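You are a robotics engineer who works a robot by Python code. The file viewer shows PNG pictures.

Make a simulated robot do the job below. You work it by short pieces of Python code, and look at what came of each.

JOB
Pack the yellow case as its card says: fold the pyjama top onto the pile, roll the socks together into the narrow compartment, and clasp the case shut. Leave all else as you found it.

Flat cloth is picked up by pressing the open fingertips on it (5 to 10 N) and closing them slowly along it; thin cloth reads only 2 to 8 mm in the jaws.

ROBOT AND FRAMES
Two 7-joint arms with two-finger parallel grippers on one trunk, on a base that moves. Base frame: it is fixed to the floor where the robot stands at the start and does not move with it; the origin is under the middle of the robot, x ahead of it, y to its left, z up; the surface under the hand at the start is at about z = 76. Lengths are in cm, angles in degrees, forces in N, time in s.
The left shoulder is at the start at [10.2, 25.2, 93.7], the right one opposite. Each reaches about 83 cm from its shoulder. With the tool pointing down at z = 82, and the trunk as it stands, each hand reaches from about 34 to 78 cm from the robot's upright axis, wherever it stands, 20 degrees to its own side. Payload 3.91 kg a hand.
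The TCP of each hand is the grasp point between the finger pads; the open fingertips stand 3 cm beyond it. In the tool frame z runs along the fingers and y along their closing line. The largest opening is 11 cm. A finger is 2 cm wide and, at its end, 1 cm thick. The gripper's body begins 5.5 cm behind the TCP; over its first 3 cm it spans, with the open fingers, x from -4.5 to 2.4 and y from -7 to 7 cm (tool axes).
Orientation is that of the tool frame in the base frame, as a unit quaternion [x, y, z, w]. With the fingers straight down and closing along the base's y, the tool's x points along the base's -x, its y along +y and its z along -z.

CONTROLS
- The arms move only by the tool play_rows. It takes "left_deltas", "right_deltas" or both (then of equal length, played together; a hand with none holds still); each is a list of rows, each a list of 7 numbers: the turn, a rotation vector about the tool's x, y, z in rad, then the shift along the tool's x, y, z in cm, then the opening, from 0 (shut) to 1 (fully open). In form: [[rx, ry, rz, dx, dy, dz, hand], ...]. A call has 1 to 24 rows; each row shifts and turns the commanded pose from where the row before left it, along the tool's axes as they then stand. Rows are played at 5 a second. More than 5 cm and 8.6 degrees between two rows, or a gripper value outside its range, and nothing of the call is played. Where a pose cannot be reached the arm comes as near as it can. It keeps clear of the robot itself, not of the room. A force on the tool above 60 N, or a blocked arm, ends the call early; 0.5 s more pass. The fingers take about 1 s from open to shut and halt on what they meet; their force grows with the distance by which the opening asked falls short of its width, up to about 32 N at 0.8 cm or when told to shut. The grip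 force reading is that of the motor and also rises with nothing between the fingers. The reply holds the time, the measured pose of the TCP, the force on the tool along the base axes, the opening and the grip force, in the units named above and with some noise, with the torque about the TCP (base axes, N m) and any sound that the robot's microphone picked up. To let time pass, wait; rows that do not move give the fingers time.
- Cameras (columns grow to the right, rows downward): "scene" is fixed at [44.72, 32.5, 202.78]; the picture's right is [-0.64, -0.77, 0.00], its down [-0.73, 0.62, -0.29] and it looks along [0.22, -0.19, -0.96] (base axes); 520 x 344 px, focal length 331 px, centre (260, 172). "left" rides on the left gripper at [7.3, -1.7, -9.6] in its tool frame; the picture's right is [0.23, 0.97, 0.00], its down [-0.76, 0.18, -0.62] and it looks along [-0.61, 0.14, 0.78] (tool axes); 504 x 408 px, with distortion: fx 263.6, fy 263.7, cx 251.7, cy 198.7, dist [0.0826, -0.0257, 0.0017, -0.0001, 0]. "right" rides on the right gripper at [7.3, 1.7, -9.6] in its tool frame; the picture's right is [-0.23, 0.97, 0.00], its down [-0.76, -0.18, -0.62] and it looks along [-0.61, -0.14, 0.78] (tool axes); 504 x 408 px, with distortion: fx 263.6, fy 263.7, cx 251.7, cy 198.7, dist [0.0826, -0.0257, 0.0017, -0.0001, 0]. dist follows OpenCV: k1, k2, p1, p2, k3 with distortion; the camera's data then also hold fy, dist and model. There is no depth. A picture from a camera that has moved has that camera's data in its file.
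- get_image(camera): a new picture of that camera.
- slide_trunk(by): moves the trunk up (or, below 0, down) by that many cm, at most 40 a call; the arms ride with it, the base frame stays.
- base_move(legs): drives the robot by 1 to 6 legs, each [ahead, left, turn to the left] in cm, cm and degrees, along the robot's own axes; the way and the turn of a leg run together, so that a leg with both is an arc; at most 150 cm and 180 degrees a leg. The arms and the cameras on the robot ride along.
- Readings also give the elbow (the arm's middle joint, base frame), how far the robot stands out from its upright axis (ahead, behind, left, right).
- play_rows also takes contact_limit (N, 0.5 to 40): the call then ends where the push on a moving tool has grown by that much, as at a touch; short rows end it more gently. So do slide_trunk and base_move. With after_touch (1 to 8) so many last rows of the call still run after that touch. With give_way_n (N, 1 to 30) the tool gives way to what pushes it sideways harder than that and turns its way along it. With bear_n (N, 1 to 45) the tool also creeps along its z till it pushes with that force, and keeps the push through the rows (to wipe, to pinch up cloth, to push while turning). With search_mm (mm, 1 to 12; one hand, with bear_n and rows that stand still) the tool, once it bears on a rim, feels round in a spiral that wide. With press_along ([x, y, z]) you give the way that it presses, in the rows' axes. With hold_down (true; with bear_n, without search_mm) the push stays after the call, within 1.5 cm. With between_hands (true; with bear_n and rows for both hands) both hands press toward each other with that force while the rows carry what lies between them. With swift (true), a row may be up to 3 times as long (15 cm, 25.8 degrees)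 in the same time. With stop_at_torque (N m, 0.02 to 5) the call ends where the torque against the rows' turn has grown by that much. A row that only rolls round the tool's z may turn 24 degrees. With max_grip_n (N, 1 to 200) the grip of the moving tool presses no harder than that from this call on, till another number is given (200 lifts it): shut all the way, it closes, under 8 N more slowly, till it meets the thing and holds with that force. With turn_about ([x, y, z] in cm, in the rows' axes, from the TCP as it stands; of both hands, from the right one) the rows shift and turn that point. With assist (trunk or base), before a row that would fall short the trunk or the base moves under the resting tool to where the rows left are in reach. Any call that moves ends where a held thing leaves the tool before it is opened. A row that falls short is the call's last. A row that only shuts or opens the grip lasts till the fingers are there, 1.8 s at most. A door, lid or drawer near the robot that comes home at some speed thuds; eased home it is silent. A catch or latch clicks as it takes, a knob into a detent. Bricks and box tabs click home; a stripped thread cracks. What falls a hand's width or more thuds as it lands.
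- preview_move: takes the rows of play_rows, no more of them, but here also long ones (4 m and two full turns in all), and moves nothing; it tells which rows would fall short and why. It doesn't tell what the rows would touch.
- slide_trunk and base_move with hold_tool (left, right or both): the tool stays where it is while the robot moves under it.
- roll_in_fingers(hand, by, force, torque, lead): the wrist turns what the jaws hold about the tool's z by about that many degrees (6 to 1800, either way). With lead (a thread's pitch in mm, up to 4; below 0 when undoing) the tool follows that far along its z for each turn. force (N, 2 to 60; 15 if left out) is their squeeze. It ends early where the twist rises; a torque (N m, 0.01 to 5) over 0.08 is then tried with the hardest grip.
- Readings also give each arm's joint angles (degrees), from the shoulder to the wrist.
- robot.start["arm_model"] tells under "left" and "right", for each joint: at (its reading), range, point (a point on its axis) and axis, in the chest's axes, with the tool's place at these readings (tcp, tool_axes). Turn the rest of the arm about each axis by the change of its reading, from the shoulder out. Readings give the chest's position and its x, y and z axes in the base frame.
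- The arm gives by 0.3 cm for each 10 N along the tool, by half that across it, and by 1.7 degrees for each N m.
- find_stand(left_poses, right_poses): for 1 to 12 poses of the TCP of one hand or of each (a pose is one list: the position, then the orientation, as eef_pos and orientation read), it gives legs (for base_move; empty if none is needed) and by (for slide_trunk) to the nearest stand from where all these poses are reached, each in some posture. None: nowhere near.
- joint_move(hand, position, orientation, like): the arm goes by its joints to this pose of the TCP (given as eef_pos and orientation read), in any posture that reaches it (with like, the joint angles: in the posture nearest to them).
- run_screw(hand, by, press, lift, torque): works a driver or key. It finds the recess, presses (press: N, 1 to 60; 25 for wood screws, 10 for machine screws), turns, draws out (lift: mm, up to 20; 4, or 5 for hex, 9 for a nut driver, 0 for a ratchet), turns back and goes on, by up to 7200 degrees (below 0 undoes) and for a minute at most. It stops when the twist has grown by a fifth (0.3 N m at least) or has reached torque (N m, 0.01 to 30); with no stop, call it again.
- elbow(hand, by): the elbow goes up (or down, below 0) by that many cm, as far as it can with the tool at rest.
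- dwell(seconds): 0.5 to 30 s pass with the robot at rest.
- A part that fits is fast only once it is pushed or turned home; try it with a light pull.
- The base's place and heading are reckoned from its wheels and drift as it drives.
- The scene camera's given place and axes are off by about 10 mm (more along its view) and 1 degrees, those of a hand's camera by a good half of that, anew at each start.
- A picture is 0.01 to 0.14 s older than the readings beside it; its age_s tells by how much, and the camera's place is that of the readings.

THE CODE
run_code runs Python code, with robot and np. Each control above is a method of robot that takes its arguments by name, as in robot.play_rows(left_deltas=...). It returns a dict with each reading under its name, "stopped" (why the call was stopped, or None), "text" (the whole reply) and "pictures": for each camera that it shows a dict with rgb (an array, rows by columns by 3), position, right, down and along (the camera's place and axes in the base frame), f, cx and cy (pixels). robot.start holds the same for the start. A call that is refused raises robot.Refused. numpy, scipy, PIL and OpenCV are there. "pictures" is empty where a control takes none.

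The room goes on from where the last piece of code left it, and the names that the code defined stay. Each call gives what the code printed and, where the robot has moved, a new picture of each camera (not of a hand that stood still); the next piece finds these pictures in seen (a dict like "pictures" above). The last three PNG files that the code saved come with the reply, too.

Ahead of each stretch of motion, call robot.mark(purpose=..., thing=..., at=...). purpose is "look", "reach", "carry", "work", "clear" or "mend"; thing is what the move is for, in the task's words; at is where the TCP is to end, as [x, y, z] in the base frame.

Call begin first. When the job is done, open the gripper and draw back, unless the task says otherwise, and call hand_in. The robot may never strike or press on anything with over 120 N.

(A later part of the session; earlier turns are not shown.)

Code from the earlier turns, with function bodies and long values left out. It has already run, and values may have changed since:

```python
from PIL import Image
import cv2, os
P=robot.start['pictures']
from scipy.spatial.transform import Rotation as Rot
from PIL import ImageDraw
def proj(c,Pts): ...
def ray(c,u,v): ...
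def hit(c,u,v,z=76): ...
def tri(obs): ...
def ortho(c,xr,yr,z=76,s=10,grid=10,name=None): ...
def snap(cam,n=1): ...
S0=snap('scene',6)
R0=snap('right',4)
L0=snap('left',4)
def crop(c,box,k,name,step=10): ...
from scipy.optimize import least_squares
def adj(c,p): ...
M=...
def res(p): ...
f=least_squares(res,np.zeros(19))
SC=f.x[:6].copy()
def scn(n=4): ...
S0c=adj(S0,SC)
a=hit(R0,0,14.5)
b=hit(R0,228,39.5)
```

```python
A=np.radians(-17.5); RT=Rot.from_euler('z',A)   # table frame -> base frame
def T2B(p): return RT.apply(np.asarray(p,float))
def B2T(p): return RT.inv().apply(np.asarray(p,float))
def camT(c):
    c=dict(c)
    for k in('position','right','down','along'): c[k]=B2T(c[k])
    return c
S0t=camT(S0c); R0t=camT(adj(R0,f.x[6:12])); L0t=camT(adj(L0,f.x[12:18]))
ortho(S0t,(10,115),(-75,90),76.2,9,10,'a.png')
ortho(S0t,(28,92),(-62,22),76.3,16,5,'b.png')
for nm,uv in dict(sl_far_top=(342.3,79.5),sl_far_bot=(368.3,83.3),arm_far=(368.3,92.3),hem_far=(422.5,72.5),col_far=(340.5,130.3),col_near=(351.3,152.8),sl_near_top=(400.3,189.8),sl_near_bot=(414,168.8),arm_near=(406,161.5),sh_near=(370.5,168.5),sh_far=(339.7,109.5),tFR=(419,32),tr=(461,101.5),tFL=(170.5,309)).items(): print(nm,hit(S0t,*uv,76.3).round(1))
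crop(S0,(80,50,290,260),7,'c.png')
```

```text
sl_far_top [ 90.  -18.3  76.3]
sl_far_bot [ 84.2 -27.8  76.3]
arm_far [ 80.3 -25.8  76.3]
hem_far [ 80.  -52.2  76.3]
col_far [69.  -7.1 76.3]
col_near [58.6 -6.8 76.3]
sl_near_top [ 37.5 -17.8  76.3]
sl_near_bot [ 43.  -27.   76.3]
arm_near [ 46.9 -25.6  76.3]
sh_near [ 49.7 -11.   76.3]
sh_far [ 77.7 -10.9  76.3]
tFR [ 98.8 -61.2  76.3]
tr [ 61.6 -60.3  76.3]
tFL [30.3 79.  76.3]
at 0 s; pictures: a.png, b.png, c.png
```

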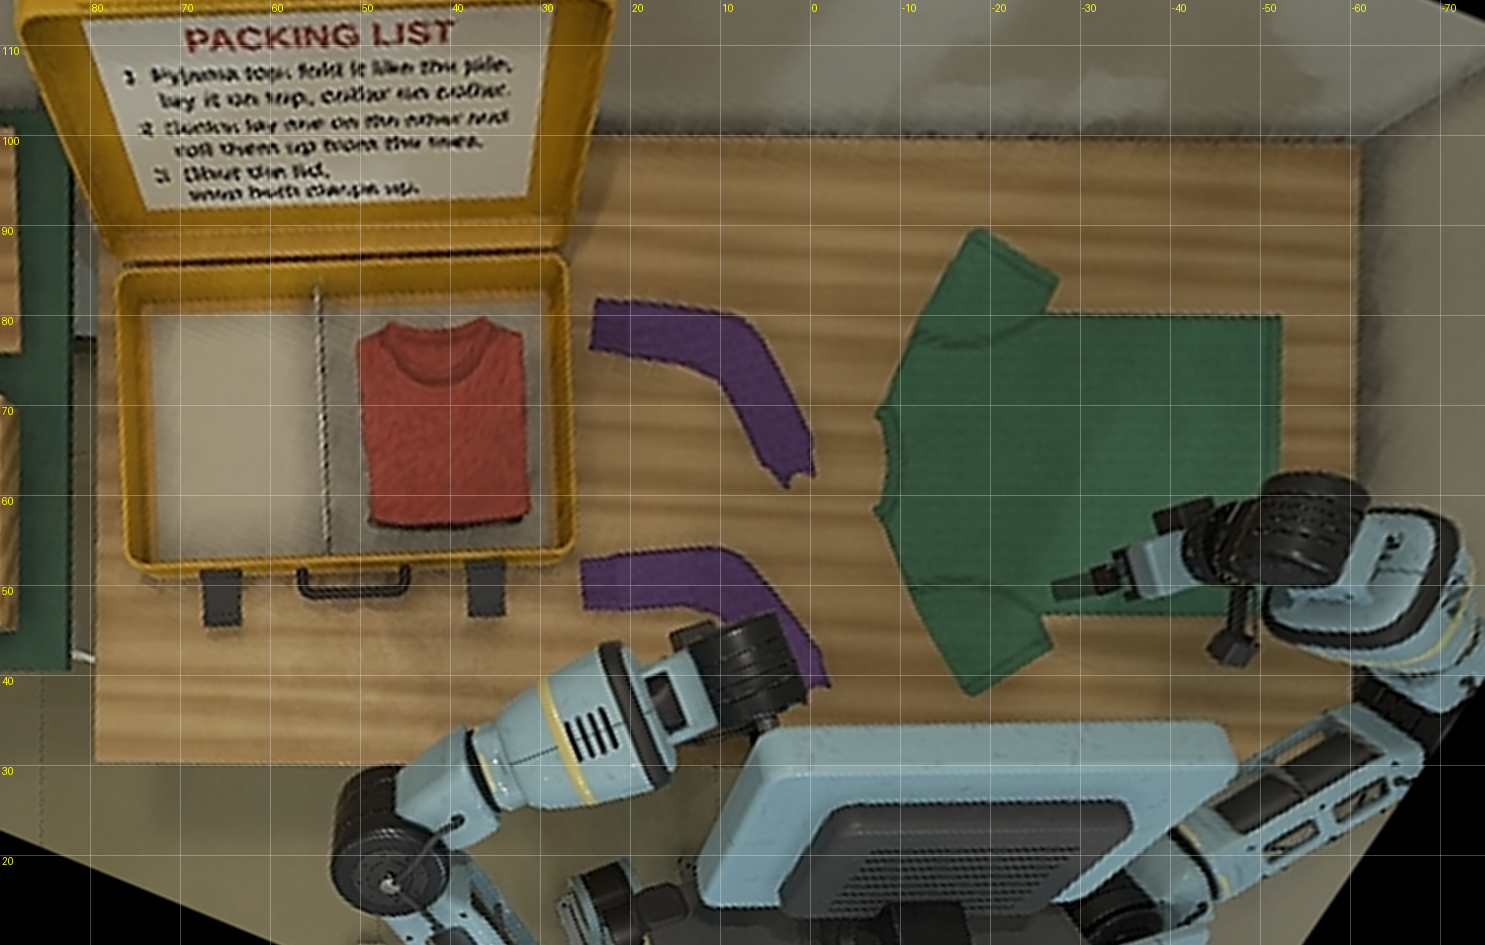

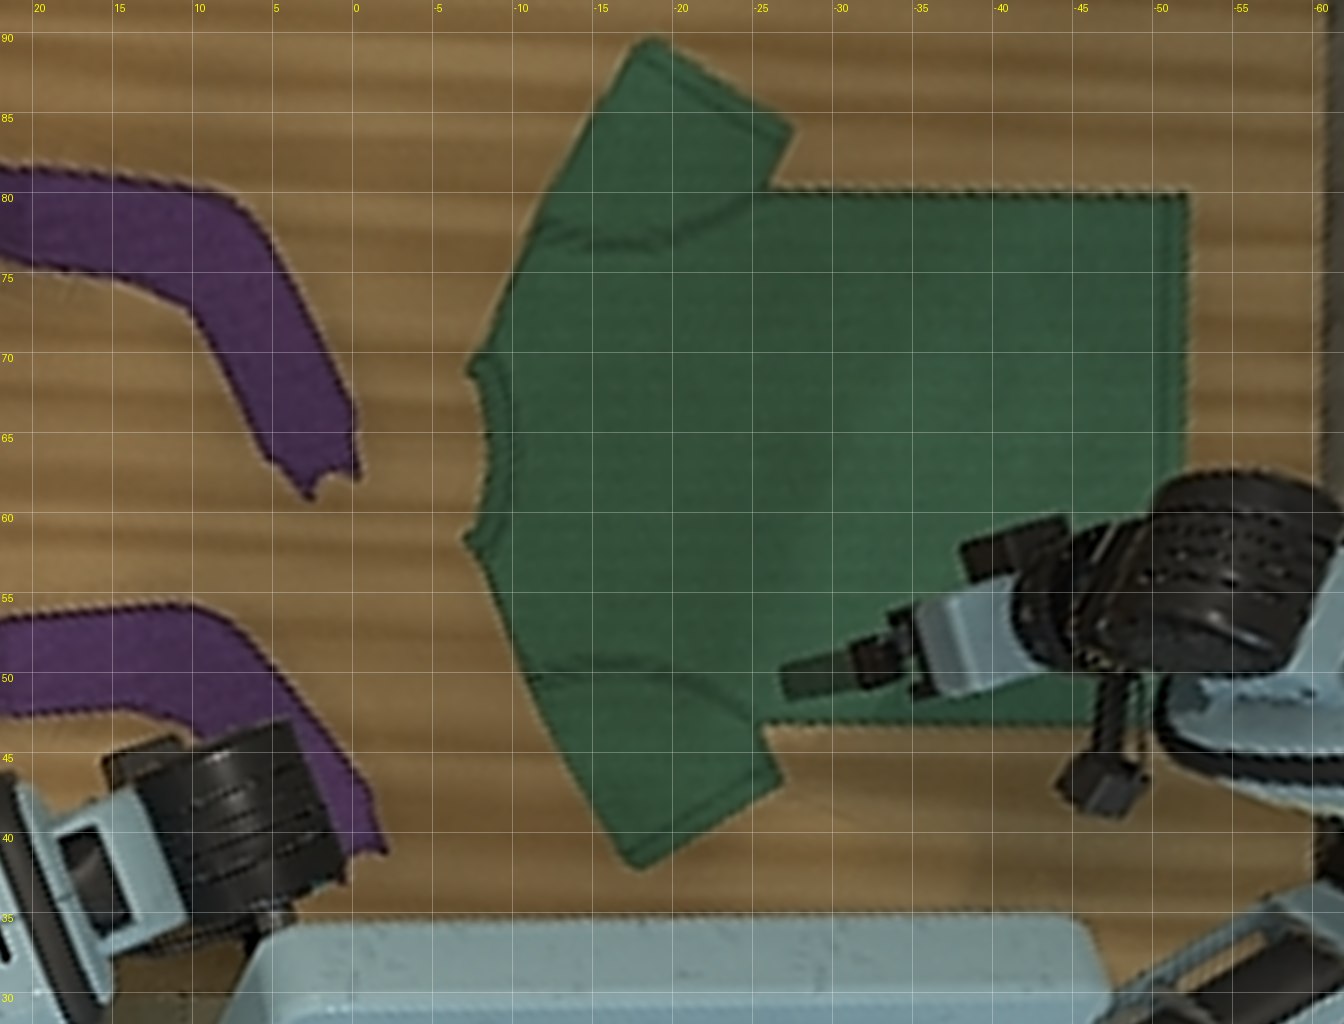

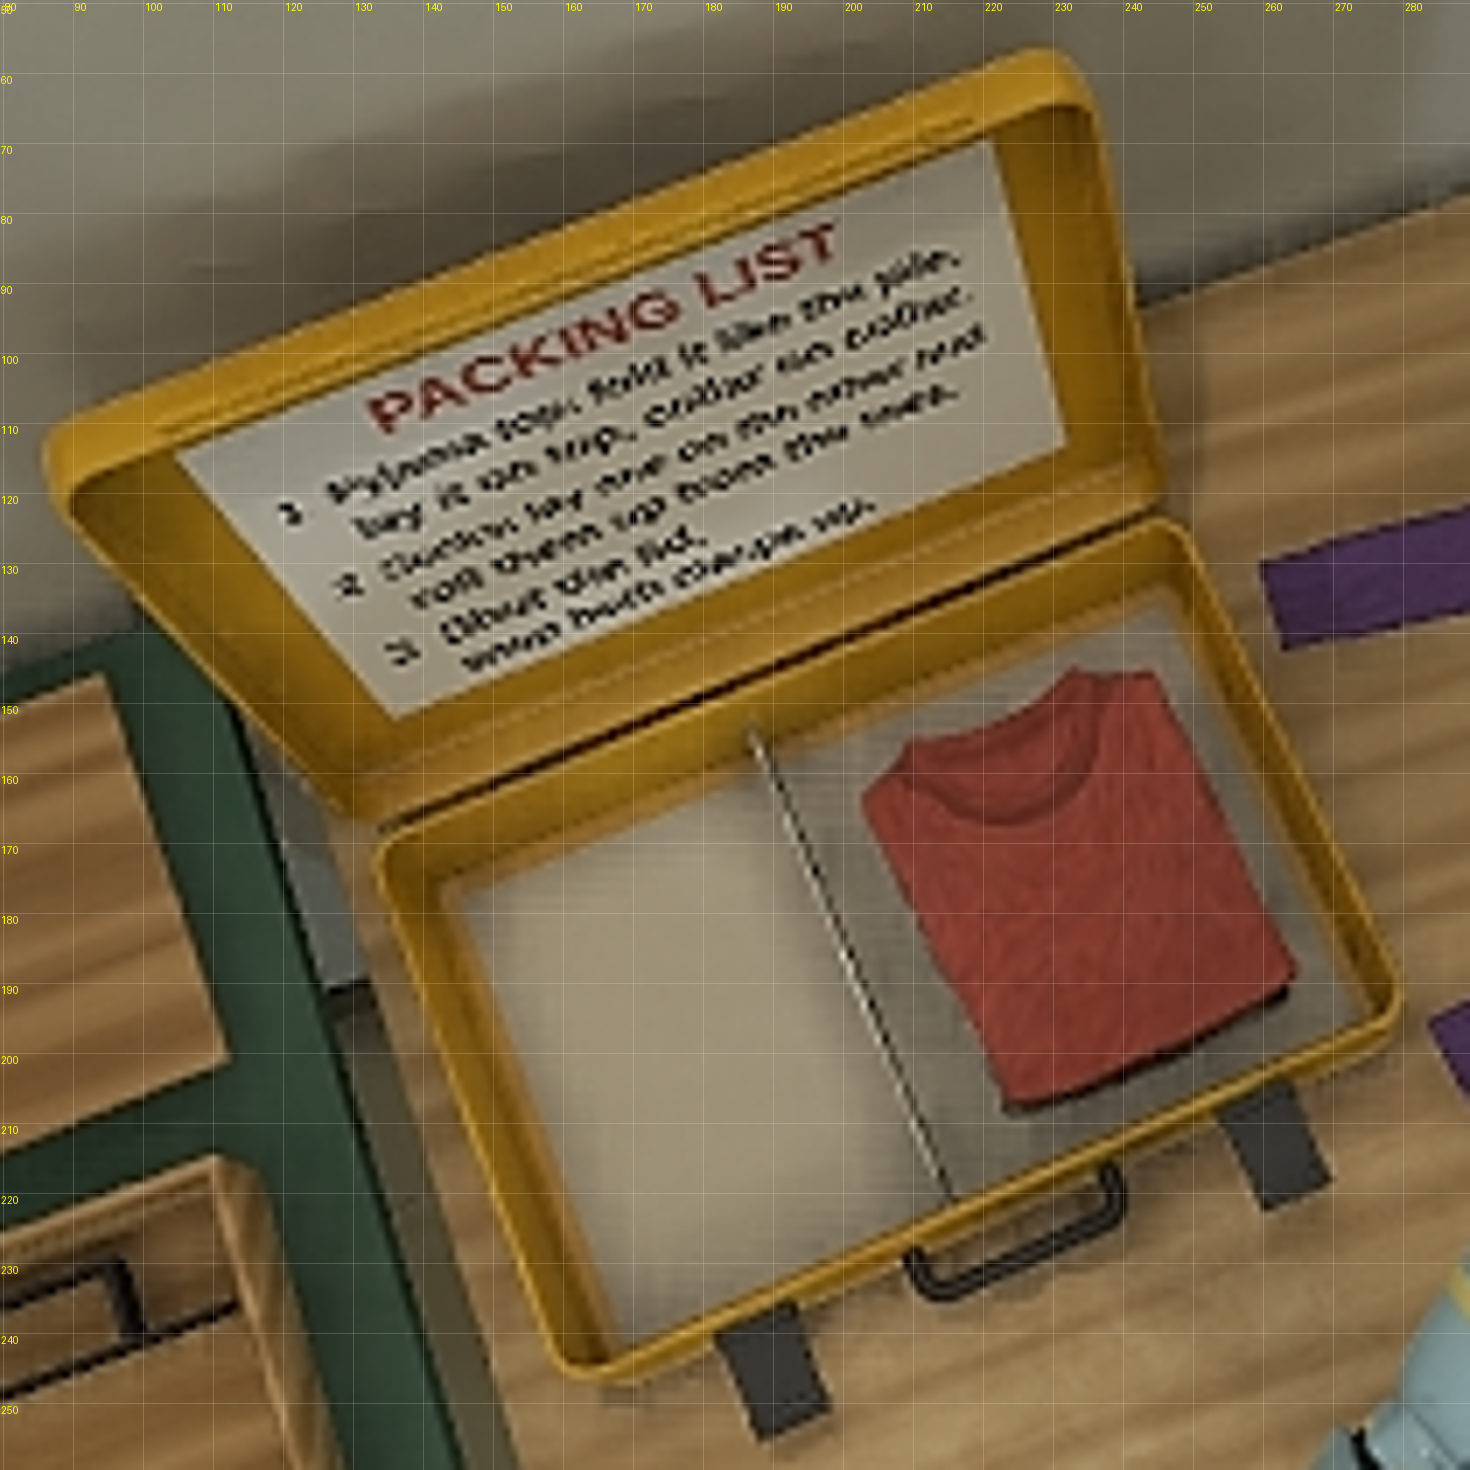

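```python
crop(S0,(220,230,400,344),8,'a.png')
crop(S0,(400,150,520,344),7,'b.png')
for nm,a,b in [('pile near right',(264.5,188),(252,227)),('pile near left',(223.5,206),(338,260)),('clasp tip r',(269.8,218.3),(313,191)),('clasp tip l',(260.5,222.5),(336,202)),('clasp hinge r',(263.5,204),(290,217)),('rim corner',(278,195),(244,221)),('clasp2 r',(198,251),(457,257)),('clasp2 l',(188,255.3),(474,267))]:
    p,e=tri([(S0t,*a),(L0t,*b)]); print(nm,p.round(1),np.round(e,2))
print(hit(S0t,272,337,1),hit(S0t,330,285,10))
r=robot.preview_move(left_deltas=[[0,0,0,-10,0,10,1]])
print(r)
def q_of(R): return list(R.as_quat())
DOWN=Rot.from_quat([0,1,0,0])
def ori(yaw=0,tilt=(0,0)):
    # table-frame orientation: straight down, turned by yaw; then leaned by rotvec (about X, about Y) deg
    return Rot.from_rotvec(np.radians([tilt[0],tilt[1],0]))*Rot.from_euler('z',yaw,degrees=True)*DOWN
def poseB(p,R): return list(T2B(p))+list((RT*R).as_quat())
print(robot.find_stand(left_poses=[poseB((40,-21,79),ori(-90)),poseB((87,-21,79),ori(-90))],right_poses=[poseB((48,-49,79),ori(90)),poseB((79,-49,79),ori(90))]))
```

```text
pile near right [57.6 31.6 79.7] [0.04 0.04]
pile near left [56.8 48.6 79.9] [0.26 0.26]
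clasp tip r [46.1 34.3 81.5] [0.02 0.02]
clasp tip l [45.9 38.1 81.7] [0.01 0.01]
clasp hinge r [51.7 34.5 81.3] [0.12 0.12]
rim corner [52.8 28.1 84.4] [0.54 0.54]
clasp2 r [45.  62.6 81.3] [0.05 0.05]
clasp2 l [44.9 66.3 81.8] [0.02 0.02]
[-5.97322751 51.95286583  1.        ] [ 7.64984404 11.81515548 10.        ]
{'stopped': None, 'text': 'every row is in reach', 'every row is in reach': '', 'pictures': {}}
{'stopped': None, 'text': 'legs: [[15.0, -30.0, 0.0], [0.0, 0.0, -30.0]]\nby: 20.0', 'legs': [[15.0, -30.0, 0.0], [0.0, 0.0, -30.0]], 'by': 20.0, 'pictures': {}}
at 0 s; pictures: scene, a.png, b.png
```

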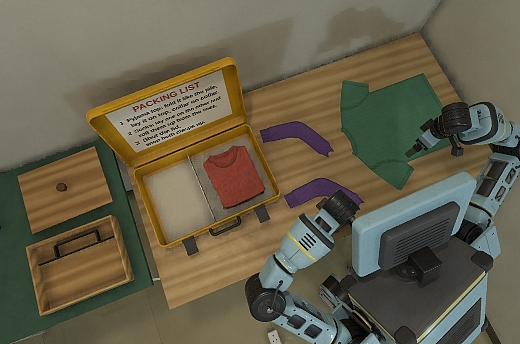

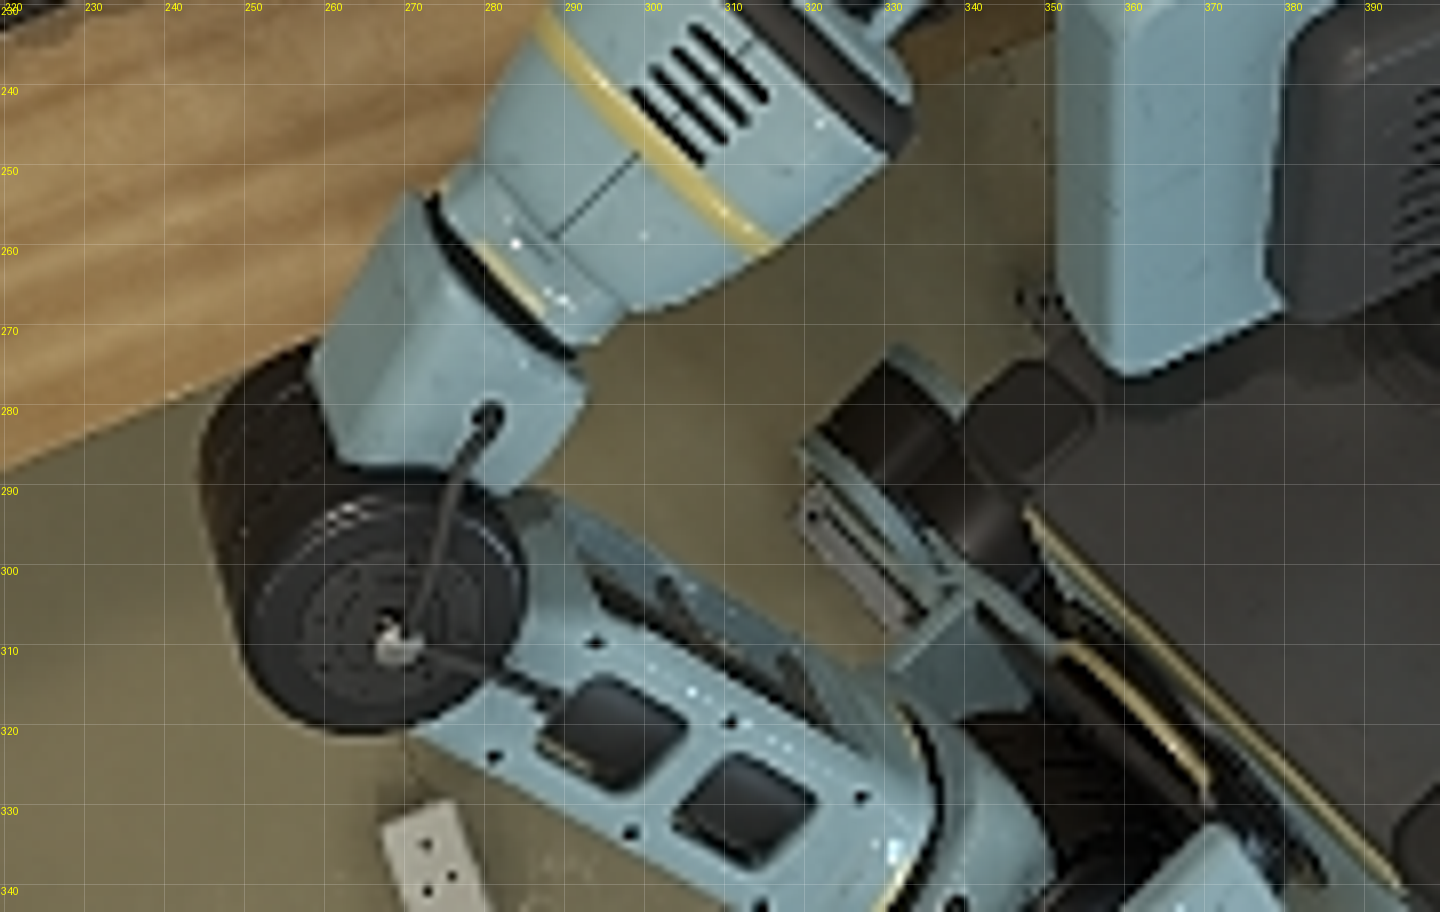

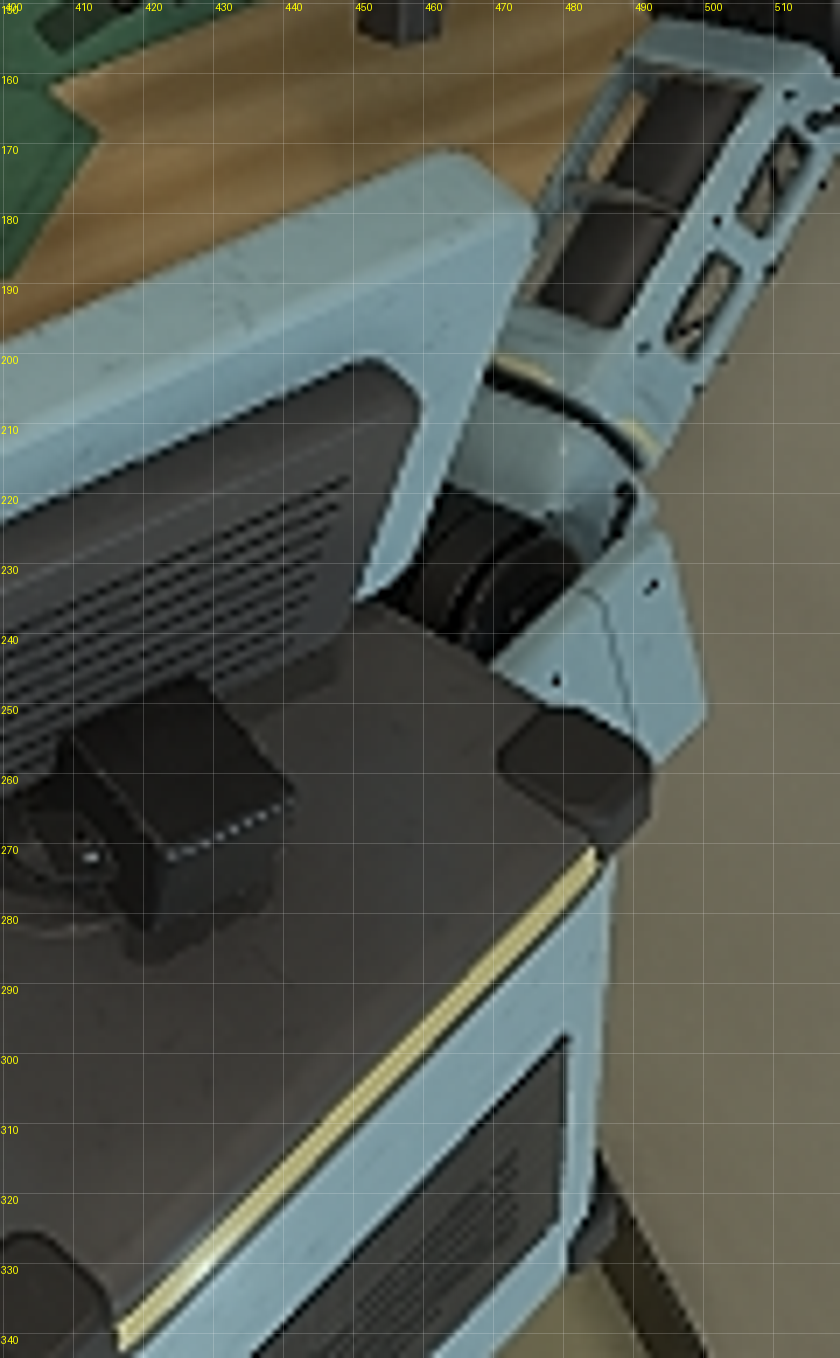

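```python
a=ortho(S0c,(-40,60),(-70,80),0,7,10); b=ortho(S0c,(-40,60),(-70,80),20,7,10)
im=Image.new('RGB',(a.size[0],a.size[1]*2)); im.paste(a,(0,0)); im.paste(b,(0,a.size[1])); im.save('a.png')
AM=robot.start['arm_model']
def fk(h,q):
    m=AM[h]; R=np.eye(3); t=np.zeros(3); pts=[]
    for i in range(7):
        p=np.array(m['point'][i]); ax=np.array(m['axis'][i]); ax=ax/np.linalg.norm(ax)
        pts.append(R@p+t)
        th=np.radians(q[i]-m['at'][i]); K=np.array([[0,-ax[2],ax[1]],[ax[2],0,-ax[0]],[-ax[1],ax[0],0]])
        Ri=np.eye(3)+np.sin(th)*K+(1-np.cos(th))*K@K
        t=t+R@(p-Ri@p); R=R@Ri
    return R@np.array(m['tcp'])+t, R@np.array(m['tool_axes']).T, np.array(pts)
for h in('left','right'):
    print(h); p,R,pts=fk(h,np.zeros(7)); print(p.round(1),R.round(2),pts.round(1),sep='\n')
print([a for a in dir(robot) if not a.startswith('_')])
print(hit(S0t,490,330,5),hit(S0t,481,316,8),hit(S0t,500,344,8))
```

```text
left
[  2.   25.2 -83. ]
[[-1.  0. -0.]
 [ 0.  1. -0.]
 [ 0.  0. -1.]]
[[  2.   18.2   0. ]
 [  2.   25.2   0. ]
 [  2.   25.2 -10. ]
 [  5.   25.2 -33.3]
 [  2.   25.2 -43.1]
 [  2.   25.2 -64. ]
 [  2.   25.2 -69.5]]
right
[  2.  -25.2 -83. ]
[[-1.  0. -0.]
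 [-0.  1. -0.]
 [ 0. -0. -1.]]
[[  2.  -18.2   0. ]
 [  2.  -25.2   0. ]
 [  2.  -25.2 -10. ]
 [  5.  -25.2 -33.3]
 [  2.  -25.2 -43.1]
 [  2.  -25.2 -64. ]
 [  2.  -25.2 -69.5]]
['Refused', 'start']
[-47.49911082 -60.20835929   5.        ] [-38.4447384  -57.94486915   8.        ] [-54.18147197 -59.77792196   8.        ]
at 0 s; pictures: a.png
```

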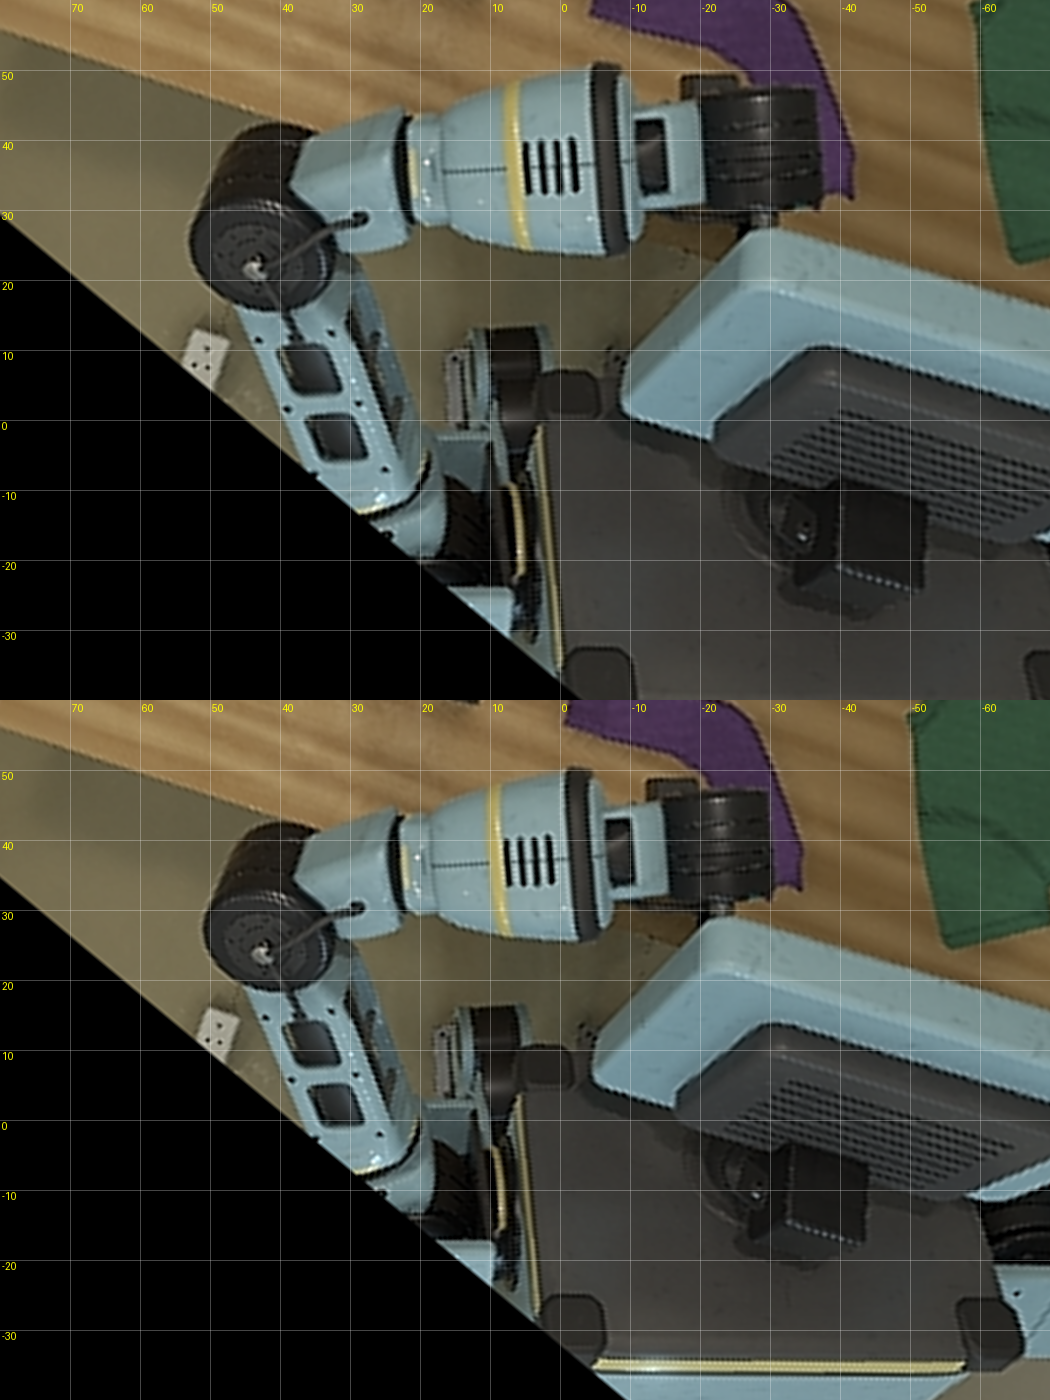

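```python
LIM=np.array(AM['left']['range'])
def fkJ(h,q):
    m=AM[h]; R=np.eye(3); t=np.zeros(3); pts=[];axs=[]
    for i in range(7):
        p=PT[h][i]; ax=AX[h][i]; K=KK[h][i]
        pts.append(R@p+t); axs.append(R@ax)
        th=np.radians(q[i]-m['at'][i])
        Ri=np.eye(3)+np.sin(th)*K+(1-np.cos(th))*K@K
        t=t+R@(p-Ri@p); R=R@Ri
    p=R@np.array(m['tcp'])+t; pts=np.array(pts);axs=np.array(axs)
    J=np.vstack([np.cross(axs,p-pts).T,axs.T*20])
    return p,R@np.array(m['tool_axes']).T,pts,J
PT={h:np.array(AM[h]['point']) for h in AM}; AX={h:np.array(AM[h]['axis'])/np.linalg.norm(AM[h]['axis'],axis=1)[:,None] for h in AM}
KK={h:[np.array([[0,-a[2],a[1]],[a[2],0,-a[0]],[-a[1],a[0],0]]) for a in AX[h]] for h in AM}
def chestT(X,Y,hd,z=94.97,pitch=39.2,xo=8.93):
    Rz=Rot.from_euler('z',hd,degrees=True); return np.array([X,Y,0])+Rz.apply([xo,0,z]),(Rz*Rot.from_euler('y',pitch,degrees=True)).as_matrix()
def chest_now(r): return B2T(r['chest position']),RT.inv().as_matrix()@np.array(r['chest axes']).T
def ik(h,ch,p,R,q0,it=60,mar=3):
    cp,cR=ch; pl=cR.T@(np.asarray(p,float)-cp); Rl=cR.T@R.as_matrix(); q=np.array(q0,float)
    for k in range(it):
        pp,RR,pts,J=fkJ(h,q)
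        e=np.r_[pl-pp,20*cv2.Rodrigues(Rl@RR.T)[0].ravel()]
        if np.linalg.norm(e)<.05: break
        n=np.linalg.norm(e); e=e*min(1,6/n); W=np.ones(7)
        for _ in range(3):
            Jw=J*W; dq=W*np.degrees(Jw.T@np.linalg.solve(Jw@Jw.T+1.0*np.eye(6),e))
            bad=((q+dq<LIM[:,0]+mar)&(dq<0))|((q+dq>LIM[:,1]-mar)&(dq>0))
            if not bad.any(): break
            W[bad]=0
        q=np.clip(q+dq,LIM[:,0]+mar,LIM[:,1]-mar)
    pp,RR,pts,J=fkJ(h,q); e=np.r_[pl-pp,20*cv2.Rodrigues(Rl@RR.T)[0].ravel()]
    return q,np.linalg.norm(e),pts@cR.T+cp
def track(h,ch,poses,q0,show=True):
    q=np.array(q0,float);out=[]
    for p,R in poses:
        q,e,pts=ik(h,ch,p,R,q); out.append((q,e,pts))
        if show: print(h,np.round(p,1),'err %.1f'%e,q.round(0),'elbow',pts[3].round(0),'wrist',pts[5].round(0))
    return out
st=robot.start; print(B2T([*st['robot x, y, heading'][:2],0]))
qL=st['left_joint angles'];qR=st['right_joint angles']
for stand in [(6,0,-15),(8,-4,-15),(8,-4,-25),(8,-8,-8)]:
    print('STAND',stand); ch=chestT(*stand)
    track('left',ch,[((41,-19,79),ori(90)),((55,-19,92),ori(90)),((69,-19,80),ori(90)),((86.5,-19,79),ori(90,(-15,0)))],qL)
    track('right',ch,[((49,-49,79),ori(-90)),((55,-49,85),ori(-90)),((61,-49,80),ori(-90)),((78,-49,79),ori(-90,(-15,0)))],qR)
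```

```text
[-0.24195229 -0.09725785  0.        ]
STAND (6, 0, -15)
left [ 41 -19  79] err 0.0 [ 157.   -4. -106.  102.  -65.   68.   23.] elbow [ 50.   9. 108.] wrist [ 41. -19.  98.]
left [ 55 -19  92] err 0.0 [ 160.    0. -102.   74.  -57.   88.   -5.] elbow [ 50.  11. 110.] wrist [ 55. -19. 111.]
left [ 69 -19  80] err 0.0 [ 142.   -7. -110.   42.  -66.   86.  -29.] elbow [ 52.   7. 100.] wrist [ 69. -19.  99.]
left [ 86.5 -19.   79. ] err 9.2 [ 135.  -11. -109.   22.  -75.   68.  -39.] elbow [51.  4. 96.] wrist [ 74. -16.  96.]
right [ 49 -49  79] err 0.0 [ 148.   61. -108.  101.   99.  -87.  113.] elbow [ 20. -58.  99.] wrist [ 49. -49.  98.]
right [ 55 -49  85] err 0.0 [ 151.   50. -105.   84.  103.  -93.  108.] elbow [ 25. -56. 102.] wrist [ 55. -49. 104.]
right [ 61 -49  80] err 0.0 [ 143.   40. -106.   69.  102.  -88.  102.] elbow [ 30. -53. 100.] wrist [ 61. -49.  99.]
right [ 78 -49  79] err 5.1 [ 136.   12. -107.   28.   89.  -79.   91.] elbow [ 40. -40.  97.] wrist [ 71. -42.  97.]
STAND (8, -4, -15)
left [ 41 -19  79] err 0.0 [ 160.   -0. -106.  113.  -66.   65.   28.] elbow [ 52.   7. 110.] wrist [ 41. -19.  98.]
left [ 55 -19  92] err 0.0 [ 162.    8. -102.   87.  -57.   86.   -0.] elbow [ 52.  12. 111.] wrist [ 55. -19. 111.]
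left [ 69 -19  80] err 0.0 [ 146.    4. -110.   63.  -66.   82.  -21.] elbow [ 56.   9. 102.] wrist [ 69. -19.  99.]
left [ 86.5 -19.   79. ] err 4.4 [ 141.   -2. -133.   28.  -35.   65.  -54.] elbow [55.  6. 99.] wrist [ 81. -11.  97.]
right [ 49 -49  79] err 0.0 [ 150.   62. -108.  110.   99.  -87.  122.] elbow [ 21. -63.  99.] wrist [ 49. -49.  98.]
right [ 55 -49  85] err 0.0 [ 152.   51. -105.   94.  104.  -92.  116.] elbow [ 26. -60. 102.] wrist [ 55. -49. 104.]
right [ 61 -49  80] err 0.0 [ 145.   42. -106.   80.  103.  -87.  111.] elbow [ 31. -57. 100.] wrist [ 61. -49.  99.]
right [ 78 -49  79] err 2.6 [ 135.    3. -111.   15.   96.  -84.   86.] elbow [ 44. -38.  96.] wrist [ 75. -43.  97.]
STAND (8, -4, -25)
left [ 41 -19  79] err 0.0 [ 160.   11. -109.  123.  -68.   65.   37.] elbow [ 56.   5. 110.] wrist [ 41. -19.  98.]
left [ 55 -19  92] err 0.0 [ 165.   22. -104.   99.  -58.   86.    7.] elbow [ 56.  12. 112.] wrist [ 55. -19. 111.]
left [ 69 -19  80] err 0.0 [ 149.   21. -112.   80.  -69.   79.  -12.] elbow [ 60.  10. 104.] wrist [ 69. -19.  99.]
left [ 86.5 -19.   79. ] err 0.6 [ 134.    6. -104.   15.  -63.   82.  -57.] elbow [59.  1. 96.] wrist [ 86. -14.  97.]
right [ 49 -49  79] err 0.0 [ 147.   44. -107.  100.  102.  -84.  118.] elbow [ 21. -61. 101.] wrist [ 49. -49.  98.]
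right [ 55 -49  85] err 0.0 [ 149.   33. -104.   82.  107.  -90.  111.] elbow [ 25. -57. 103.] wrist [ 55. -49. 104.]
right [ 61 -49  80] err 0.0 [ 142.   23. -105.   65.  105.  -86.  105.] elbow [ 31. -54. 100.] wrist [ 61. -49.  99.]
right [ 78 -49  79] err 6.2 [ 134.   -5. -105.   17.   90.  -78.   88.] elbow [ 39. -40.  96.] wrist [ 70. -44.  97.]
STAND (8, -8, -8)
left [ 41 -19  79] err 0.0 [ 160.   -1. -105.  115.  -66.   65.   24.] elbow [ 50.   8. 110.] wrist [ 41. -19.  98.]
left [ 55 -19  92] err 0.0 [ 162.    5. -100.   86.  -57.   86.   -5.] elbow [ 50.  11. 111.] wrist [ 55. -19. 111.]
left [ 69 -19  80] err 0.0 [ 145.   -1. -109.   59.  -66.   82.  -26.] elbow [ 53.   7. 102.] wrist [ 69. -19.  99.]
left [ 86.5 -19.   79. ] err 5.2 [ 139.  -11. -138.   18.  -28.   70.  -61.] elbow [53.  3. 97.] wrist [ 80. -12.  97.]
right [ 49 -49  79] err 0.0 [ 152.   71. -109.  120.   98.  -89.  130.] elbow [ 23. -66.  98.] wrist [ 49. -49.  98.]
right [ 55 -49  85] err 0.0 [ 155.   61. -105.  105.  104.  -94.  125.] elbow [ 28. -64. 101.] wrist [ 55. -49. 104.]
right [ 61 -49  80] err 0.0 [ 148.   52. -107.   93.  101.  -87.  120.] elbow [ 33. -62. 100.] wrist [ 61. -49.  99.]
right [ 78 -49  79] err 0.0 [ 136.   11. -110.   22.   95.  -90.   92.] elbow [ 47. -42.  97.] wrist [ 78. -44.  97.]
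at 0 s; pictures: none, as the robot has not moved
```

```python
def swivels(h,ch,p,R,q0,step=6,n=30):
    q,e,pts=ik(h,ch,p,R,q0,150); out=[]
    if e>.3: return out
    out=[(q,pts)]
    for sg in(1,-1):
        qq=q.copy(); nv0=None
        for k in range(n):
            J=fkJ(h,qq)[3]; nv=np.linalg.svd(J)[2][-1]
            if nv0 is None: nv=nv*sg
            elif nv@nv0<0: nv=-nv
            nv0=nv; qn=qq+nv*step
            if (qn<LIM[:,0]+2).any() or (qn>LIM[:,1]-2).any(): break
            qq,e,pts=ik(h,ch,p,R,qn)
            if e>.3: break
            out=out+[(qq,pts)] if sg>0 else [(qq,pts)]+out
    return out
ch0=chest_now(st)
for ch,nm in[(ch0,'now'),(chestT(3,0,-18),'s1')]:
  for p in [(49,-46,90),(49,-49,79)]:
    print(nm,p)
    for q,pts in swivels('right',ch,p,ori(-90),qR)[::3]: print('  ',q.round(0),pts[3].round(0))
```

```text
now (49, -46, 90)
   [ 116.  105.  -53.  106.  101. -112.  112.] [ 22. -54.  97.]
   [ 102.  109.  -44.  106.  104. -106.  111.] [ 21. -54. 100.]
   [ 89. 114. -38. 106. 109. -99. 109.] [ 19. -53. 103.]
   [ 77. 121. -35. 106. 115. -90. 105.] [ 19. -51. 108.]
   [ 68. 129. -35. 106. 123. -81. 100.] [ 18. -49. 112.]
   [ 59. 137. -37. 106. 131. -73.  93.] [ 19. -46. 116.]
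   [ 52. 144. -40. 106. 140. -66.  86.] [ 20. -42. 119.]
now (49, -49, 79)
   [ 35. 143. -50. 108. 151. -43.  73.] [ 28. -41. 119.]
   [ 42. 138. -48. 108. 139. -48.  82.] [ 25. -44. 117.]
   [ 51. 132. -48. 108. 128. -54.  90.] [ 23. -47. 114.]
   [ 61. 127. -49. 108. 119. -62.  96.] [ 21. -49. 111.]
   [ 73. 121. -52. 108. 111. -70. 100.] [ 20. -51. 107.]
   [ 86. 117. -57. 108. 105. -78. 103.] [ 19. -53. 104.]
   [100. 113. -64. 108. 100. -85. 104.] [ 19. -54. 100.]
   [114. 111. -72. 108.  96. -91. 105.] [ 19. -54.  97.]
   [128. 110. -82. 108.  93. -96. 106.] [ 19. -54.  94.]
   [ 142.  110.  -91.  108.   89. -102.  106.] [ 19. -54.  92.]
   [ 156.  110. -100.  108.   86. -107.  105.] [ 20. -54.  89.]
s1 (49, -46, 90)
   [ 136.   46.  -74.   88.   95. -111.  116.] [ 22. -56.  98.]
   [ 145.   47.  -87.   88.  100. -105.  115.] [ 21. -56. 101.]
   [ 154.   47. -100.   88.  106.  -99.  114.] [ 20. -55. 104.]
   [ 162.   45. -113.   88.  112.  -92.  111.] [ 19. -55. 107.]
s1 (49, -49, 79)
   [ 111.   47.  -55.   91.   77. -111.  110.] [ 21. -56.  88.]
   [ 119.   50.  -68.   91.   84. -104.  111.] [ 20. -57.  91.]
   [128.  52. -81.  91.  89. -98. 111.] [ 20. -57.  94.]
   [137.  52. -94.  91.  95. -92. 111.] [ 19. -57.  97.]
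   [ 146.   51. -107.   91.  101.  -86.  110.] [ 19. -57. 100.]
   [ 155.   48. -120.   91.  107.  -80.  109.] [ 19. -56. 103.]
   [ 162.   44. -132.   91.  114.  -73.  106.] [ 20. -55. 106.]
at 0 s; pictures: none, as the robot has not moved
```

```python
for ch,nm in[(chestT(8,-3,-15,113,20,4),'high'),(chestT(12,-8,-12,120,10,2),'higher')]:
  for p in [(49,-49,79),(55,-49,85),(61,-49,80)]:
    print(nm,p)
    for q,pts in swivels('right',ch,p,ori(-90),[120,40,-80,90,90,-90,110])[::3]: print('  ',q.round(0),pts[3].round(0))
for z in(100,130,150,170,185):
    r=robot.find_stand(left_poses=[[60,25,z,0,0.7071,0,0.7071]]); print(z,r['text'].replace('\n',' '))
```

```text
high (49, -49, 79)
   [ 127.   42. -144.   93.  105.  -48.  113.] [ 26. -56. 118.]
   [ 121.   47. -132.   93.   97.  -56.  115.] [ 25. -57. 115.]
   [ 113.   51. -120.   93.   91.  -63.  116.] [ 23. -58. 112.]
   [ 104.   53. -107.   93.   85.  -69.  116.] [ 22. -59. 109.]
   [ 95.  54. -94.  93.  80. -75. 115.] [ 21. -59. 107.]
   [ 86.  54. -80.  93.  75. -81. 114.] [ 20. -58. 104.]
   [ 77.  52. -67.  93.  70. -86. 112.] [ 20. -58. 101.]
   [ 68.  49. -54.  93.  64. -93. 109.] [ 19. -57.  98.]
   [ 61.  45. -42.  93.  58. -99. 106.] [ 19. -55.  95.]
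   [  55.   39.  -31.   93.   50. -105.  101.] [ 19. -52.  92.]
   [  51.   32.  -20.   93.   40. -111.   95.] [ 19. -50.  89.]
high (55, -49, 85)
   [ 132.   34. -144.   81.  119.  -55.  104.] [ 29. -53. 121.]
   [ 126.   39. -133.   81.  110.  -61.  107.] [ 28. -54. 118.]
   [ 120.   43. -121.   81.  102.  -67.  109.] [ 27. -56. 115.]
   [ 112.   45. -108.   81.   94.  -74.  110.] [ 26. -56. 112.]
   [104.  46. -95.  81.  87. -80. 110.] [ 26. -57. 109.]
   [ 96.  46. -82.  81.  81. -86. 109.] [ 25. -56. 107.]
   [ 88.  45. -69.  81.  74. -92. 108.] [ 25. -56. 104.]
   [ 80.  42. -56.  81.  66. -99. 106.] [ 25. -55. 101.]
   [  74.   38.  -44.   81.   58. -105.  103.] [ 25. -53.  98.]
   [  69.   33.  -33.   81.   49. -110.   98.] [ 25. -51.  95.]
high (61, -49, 80)
   [ 119.   23. -144.   58.  130.  -55.   93.] [ 35. -48. 115.]
   [ 115.   27. -133.   58.  119.  -60.   96.] [ 34. -49. 113.]
   [ 111.   30. -121.   58.  108.  -65.   99.] [ 33. -50. 111.]
   [ 105.   32. -108.   58.   98.  -70.  100.] [ 32. -51. 109.]
   [ 99.  33. -95.  58.  88. -76. 100.] [ 31. -51. 107.]
   [ 93.  33. -82.  58.  79. -81. 100.] [ 31. -51. 104.]
   [ 87.  31. -69.  58.  69. -87.  98.] [ 30. -51. 102.]
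   [ 82.  29. -57.  58.  60. -92.  96.] [ 30. -49. 100.]
   [ 77.  26. -44.  58.  49. -96.  92.] [ 30. -48.  97.]
   [  74.   21.  -32.   58.   39. -101.   88.] [ 30. -46.  96.]
   [  71.   17.  -21.   58.   27. -104.   83.] [ 31. -44.  94.]
   [  70.   11.  -10.   58.   16. -106.   77.] [ 32. -42.  93.]
   [  69.    6.    1.   58.    4. -107.   71.] [ 32. -39.  93.]
   [  70.    0.   11.   58.   -9. -107.   65.] [ 33. -37.  93.]
   [  71.   -5.   22.   58.  -20. -105.   59.] [ 34. -34.  94.]
higher (49, -49, 79)
   [ 108.   43. -144.   98.   91.  -41.  130.] [ 31. -60. 121.]
   [ 101.   48. -132.   98.   85.  -49.  129.] [ 29. -61. 118.]
   [  93.   52. -119.   98.   80.  -56.  128.] [ 27. -62. 115.]
   [  84.   54. -106.   98.   75.  -63.  126.] [ 26. -63. 113.]
   [ 74.  55. -93.  98.  71. -68. 124.] [ 24. -63. 110.]
   [ 64.  55. -80.  98.  67. -74. 122.] [ 23. -62. 108.]
   [ 55.  53. -66.  98.  63. -80. 119.] [ 22. -61. 105.]
   [ 46.  50. -54.  98.  58. -86. 116.] [ 20. -60. 102.]
   [ 39.  45. -41.  98.  52. -92. 112.] [ 20. -58.  99.]
   [ 33.  39. -30.  98.  45. -98. 106.] [ 19. -56.  96.]
   [  28.   32.  -20.   98.   36. -103.   99.] [ 19. -52.  93.]
   [  26.   24.  -11.   98.   27. -108.   92.] [ 19. -48.  91.]
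   [  25.   16.   -3.   98.   17. -111.   83.] [ 20. -44.  89.]
   [  25.   14.   -1.   98.   15. -112.   81.] [ 20. -44.  89.]
higher (55, -49, 85)
   [ 115.   37. -143.   90.  106.  -47.  119.] [ 33. -57. 124.]
   [ 109.   42. -132.   90.   98.  -54.  121.] [ 32. -59. 122.]
   [ 101.   46. -119.   90.   91.  -61.  121.] [ 30. -60. 119.]
   [  93.   49. -107.   90.   85.  -68.  121.] [ 29. -61. 116.]
   [ 84.  50. -93.  90.  79. -74. 120.] [ 28. -61. 113.]
   [ 75.  49. -80.  90.  74. -80. 119.] [ 27. -61. 110.]
   [ 66.  48. -67.  90.  68. -87. 116.] [ 26. -60. 107.]
   [ 58.  45. -55.  90.  62. -93. 113.] [ 26. -59. 104.]
   [ 51.  40. -43.  90.  54. -99. 110.] [ 25. -57. 101.]
   [  46.   34.  -31.   90.   46. -105.  104.] [ 25. -54.  98.]
   [  42.   28.  -21.   90.   36. -110.   98.] [ 25. -51.  96.]
higher (61, -49, 80)
   [ 103.   27. -142.   67.  118.  -47.  106.] [ 38. -53. 119.]
   [  99.   31. -130.   67.  107.  -52.  109.] [ 37. -54. 117.]
   [  93.   34. -118.   67.   98.  -58.  111.] [ 35. -55. 115.]
   [  87.   36. -106.   67.   89.  -64.  111.] [ 34. -56. 112.]
   [ 80.  37. -93.  67.  80. -70. 110.] [ 33. -56. 110.]
   [ 73.  37. -80.  67.  72. -76. 109.] [ 32. -56. 107.]
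   [ 66.  35. -67.  67.  64. -82. 107.] [ 31. -55. 105.]
   [ 60.  32. -54.  67.  55. -87. 103.] [ 31. -54. 102.]
   [ 55.  28. -42.  67.  46. -92.  99.] [ 30. -52. 100.]
   [ 51.  23. -30.  67.  36. -97.  94.] [ 30. -49.  98.]
   [  48.   17.  -19.   67.   25. -100.   88.] [ 30. -47.  96.]
   [  47.   11.   -8.   67.   14. -103.   82.] [ 31. -44.  95.]
   [  46.    5.    2.   67.    3. -104.   75.] [ 32. -41.  95.]
   [  47.   -2.   12.   67.   -9. -103.   68.] [ 33. -38.  95.]
100 legs: [] by: 0.0
130 legs: [] by: 0.0
150 legs: [] by: 20.0
170 legs: [[15.0, 0.0, 0.0]] by: 30.0
185 legs: [[30.0, 7.5, 0.0], [0.0, 0.0, -15.0]] by: 30.0
at 0 s; pictures: scene
```

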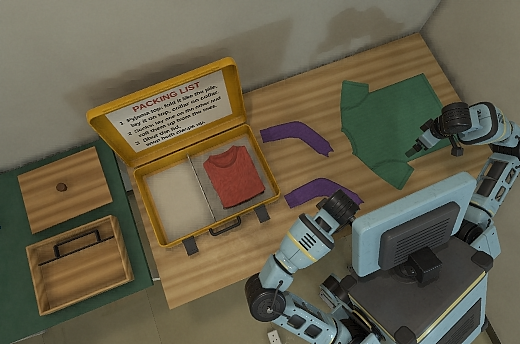

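```python
def pose(r,h): return B2T(r[h+'_eef_pos']), RT.inv()*Rot.from_quat(r[h+'_orientation'])
def cam_in_tool(c,r,h):
    p=np.array(r[h+'_eef_pos']);R=Rot.from_quat(r[h+'_orientation']); c=dict(c)
    c['position']=R.inv().apply(c['position']-p)
    for k in('right','down','along'): c[k]=R.inv().apply(c[k])
    return c
TIP={'right':[((1,-5.5,3),(156,157)),((-1,-5.5,3),(170.5,184)),((1,5.5,3),(368,111.5)),((-1,5.5,3),(366,147))],
     'left':[((1,-5.5,3),(139,122.5)),((-1,-5.5,3),(140,158)),((1,5.5,3),(356,170)),((-1,5.5,3),(340,197))]}
for h,c in(('right',R0),('left',L0)):
    ct=cam_in_tool(c,st,h); print(ct['position'])
    for p,uv in TIP[h]: print(h,p,proj(ct,p).round(1),uv,hit(ct,*uv,3).round(2))
ch=chestT(2,6,-20)
track('right',ch,[pose(st,'right'),((49,-48.5,86),ori(-90,(-10,0))),((49,-48.5,79),ori(-90,(-10,0))),((55,-48.5,84),ori(-90,(-10,0))),((62,-48.5,80),ori(-90,(-15,0)))],qR)
track('left',ch,[((42,-20.5,86),ori(90)),((42,-20.5,79),ori(90)),((55,-20.5,90),ori(90,(-10,0))),((66,-20.5,80),ori(90,(-18,0))),((70,-20.5,80),ori(90,(-22,0)))],qL);
```

```text
[ 7.18676681  1.74877127 -9.49398661]
right (1, -5.5, 3) [147.3 166. ] (156, 157) [ 1.41 -4.79  3.  ]
right (-1, -5.5, 3) [163.3 194.4] (170.5, 184) [-0.4  -4.78  3.  ]
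right (1, 5.5, 3) [355.3 121.9] (368, 111.5) [1.38 6.06 3.  ]
right (-1, 5.5, 3) [354.6 157.3] (366, 147) [-0.51  6.05  3.  ]
[ 7.25115558 -1.69555763 -9.5510956 ]
left (1, -5.5, 3) [145.7 121.9] (139, 122.5) [ 0.89 -5.81  3.  ]
left (-1, -5.5, 3) [146.5 157.2] (140, 158) [-1.13 -5.83  3.  ]
left (1, 5.5, 3) [352.8 166. ] (356, 170) [0.8  5.79 3.  ]
left (-1, 5.5, 3) [337.1 194.1] (340, 197) [-1.16  5.76  3.  ]
right [ 49.4 -22.9  98.1] err 0.0 [ 158.   24.  -90.   84.  115. -103.   25.] elbow [ 26. -41. 109.] wrist [ 49. -23. 117.]
right [ 49.  -48.5  86. ] err 0.0 [ 154.   44. -111.   80.   98.  -93.  103.] elbow [ 18. -49. 104.] wrist [ 49. -45. 105.]
right [ 49.  -48.5  79. ] err 0.0 [ 148.   45. -113.   83.   95.  -85.  105.] elbow [ 19. -50. 101.] wrist [ 49. -45.  98.]
right [ 55.  -48.5  84. ] err 0.0 [ 148.   33. -110.   63.   99.  -90.   97.] elbow [ 24. -46. 102.] wrist [ 55. -45. 103.]
right [ 62.  -48.5  80. ] err 0.0 [ 139.   16. -112.   34.   96.  -87.   86.] elbow [ 32. -38.  98.] wrist [ 62. -44.  98.]
left [ 42.  -20.5  86. ] err 0.0 [ 159.   -7. -104.   81.  -58.   79.   11.] elbow [ 45.  10. 109.] wrist [ 42. -20. 105.]
left [ 42.  -20.5  79. ] err 0.0 [ 153.   -8. -109.   84.  -63.   72.   13.] elbow [ 46.   9. 106.] wrist [ 42. -20.  98.]
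left [ 55.  -20.5  90. ] err 0.0 [ 155.   -0. -103.   64.  -60.   80.   -9.] elbow [ 48.  13. 107.] wrist [ 55. -17. 109.]
left [ 66.  -20.5  80. ] err 0.0 [ 140.   -0. -105.   46.  -64.   70.  -27.] elbow [50. 12. 99.] wrist [ 66. -15.  98.]
left [ 70.  -20.5  80. ] err 0.0 [ 136.   -5. -102.   29.  -62.   72.  -39.] elbow [49.  9. 97.] wrist [ 70. -13.  98.]
at 0 s; pictures: none, as the robot has not moved
```

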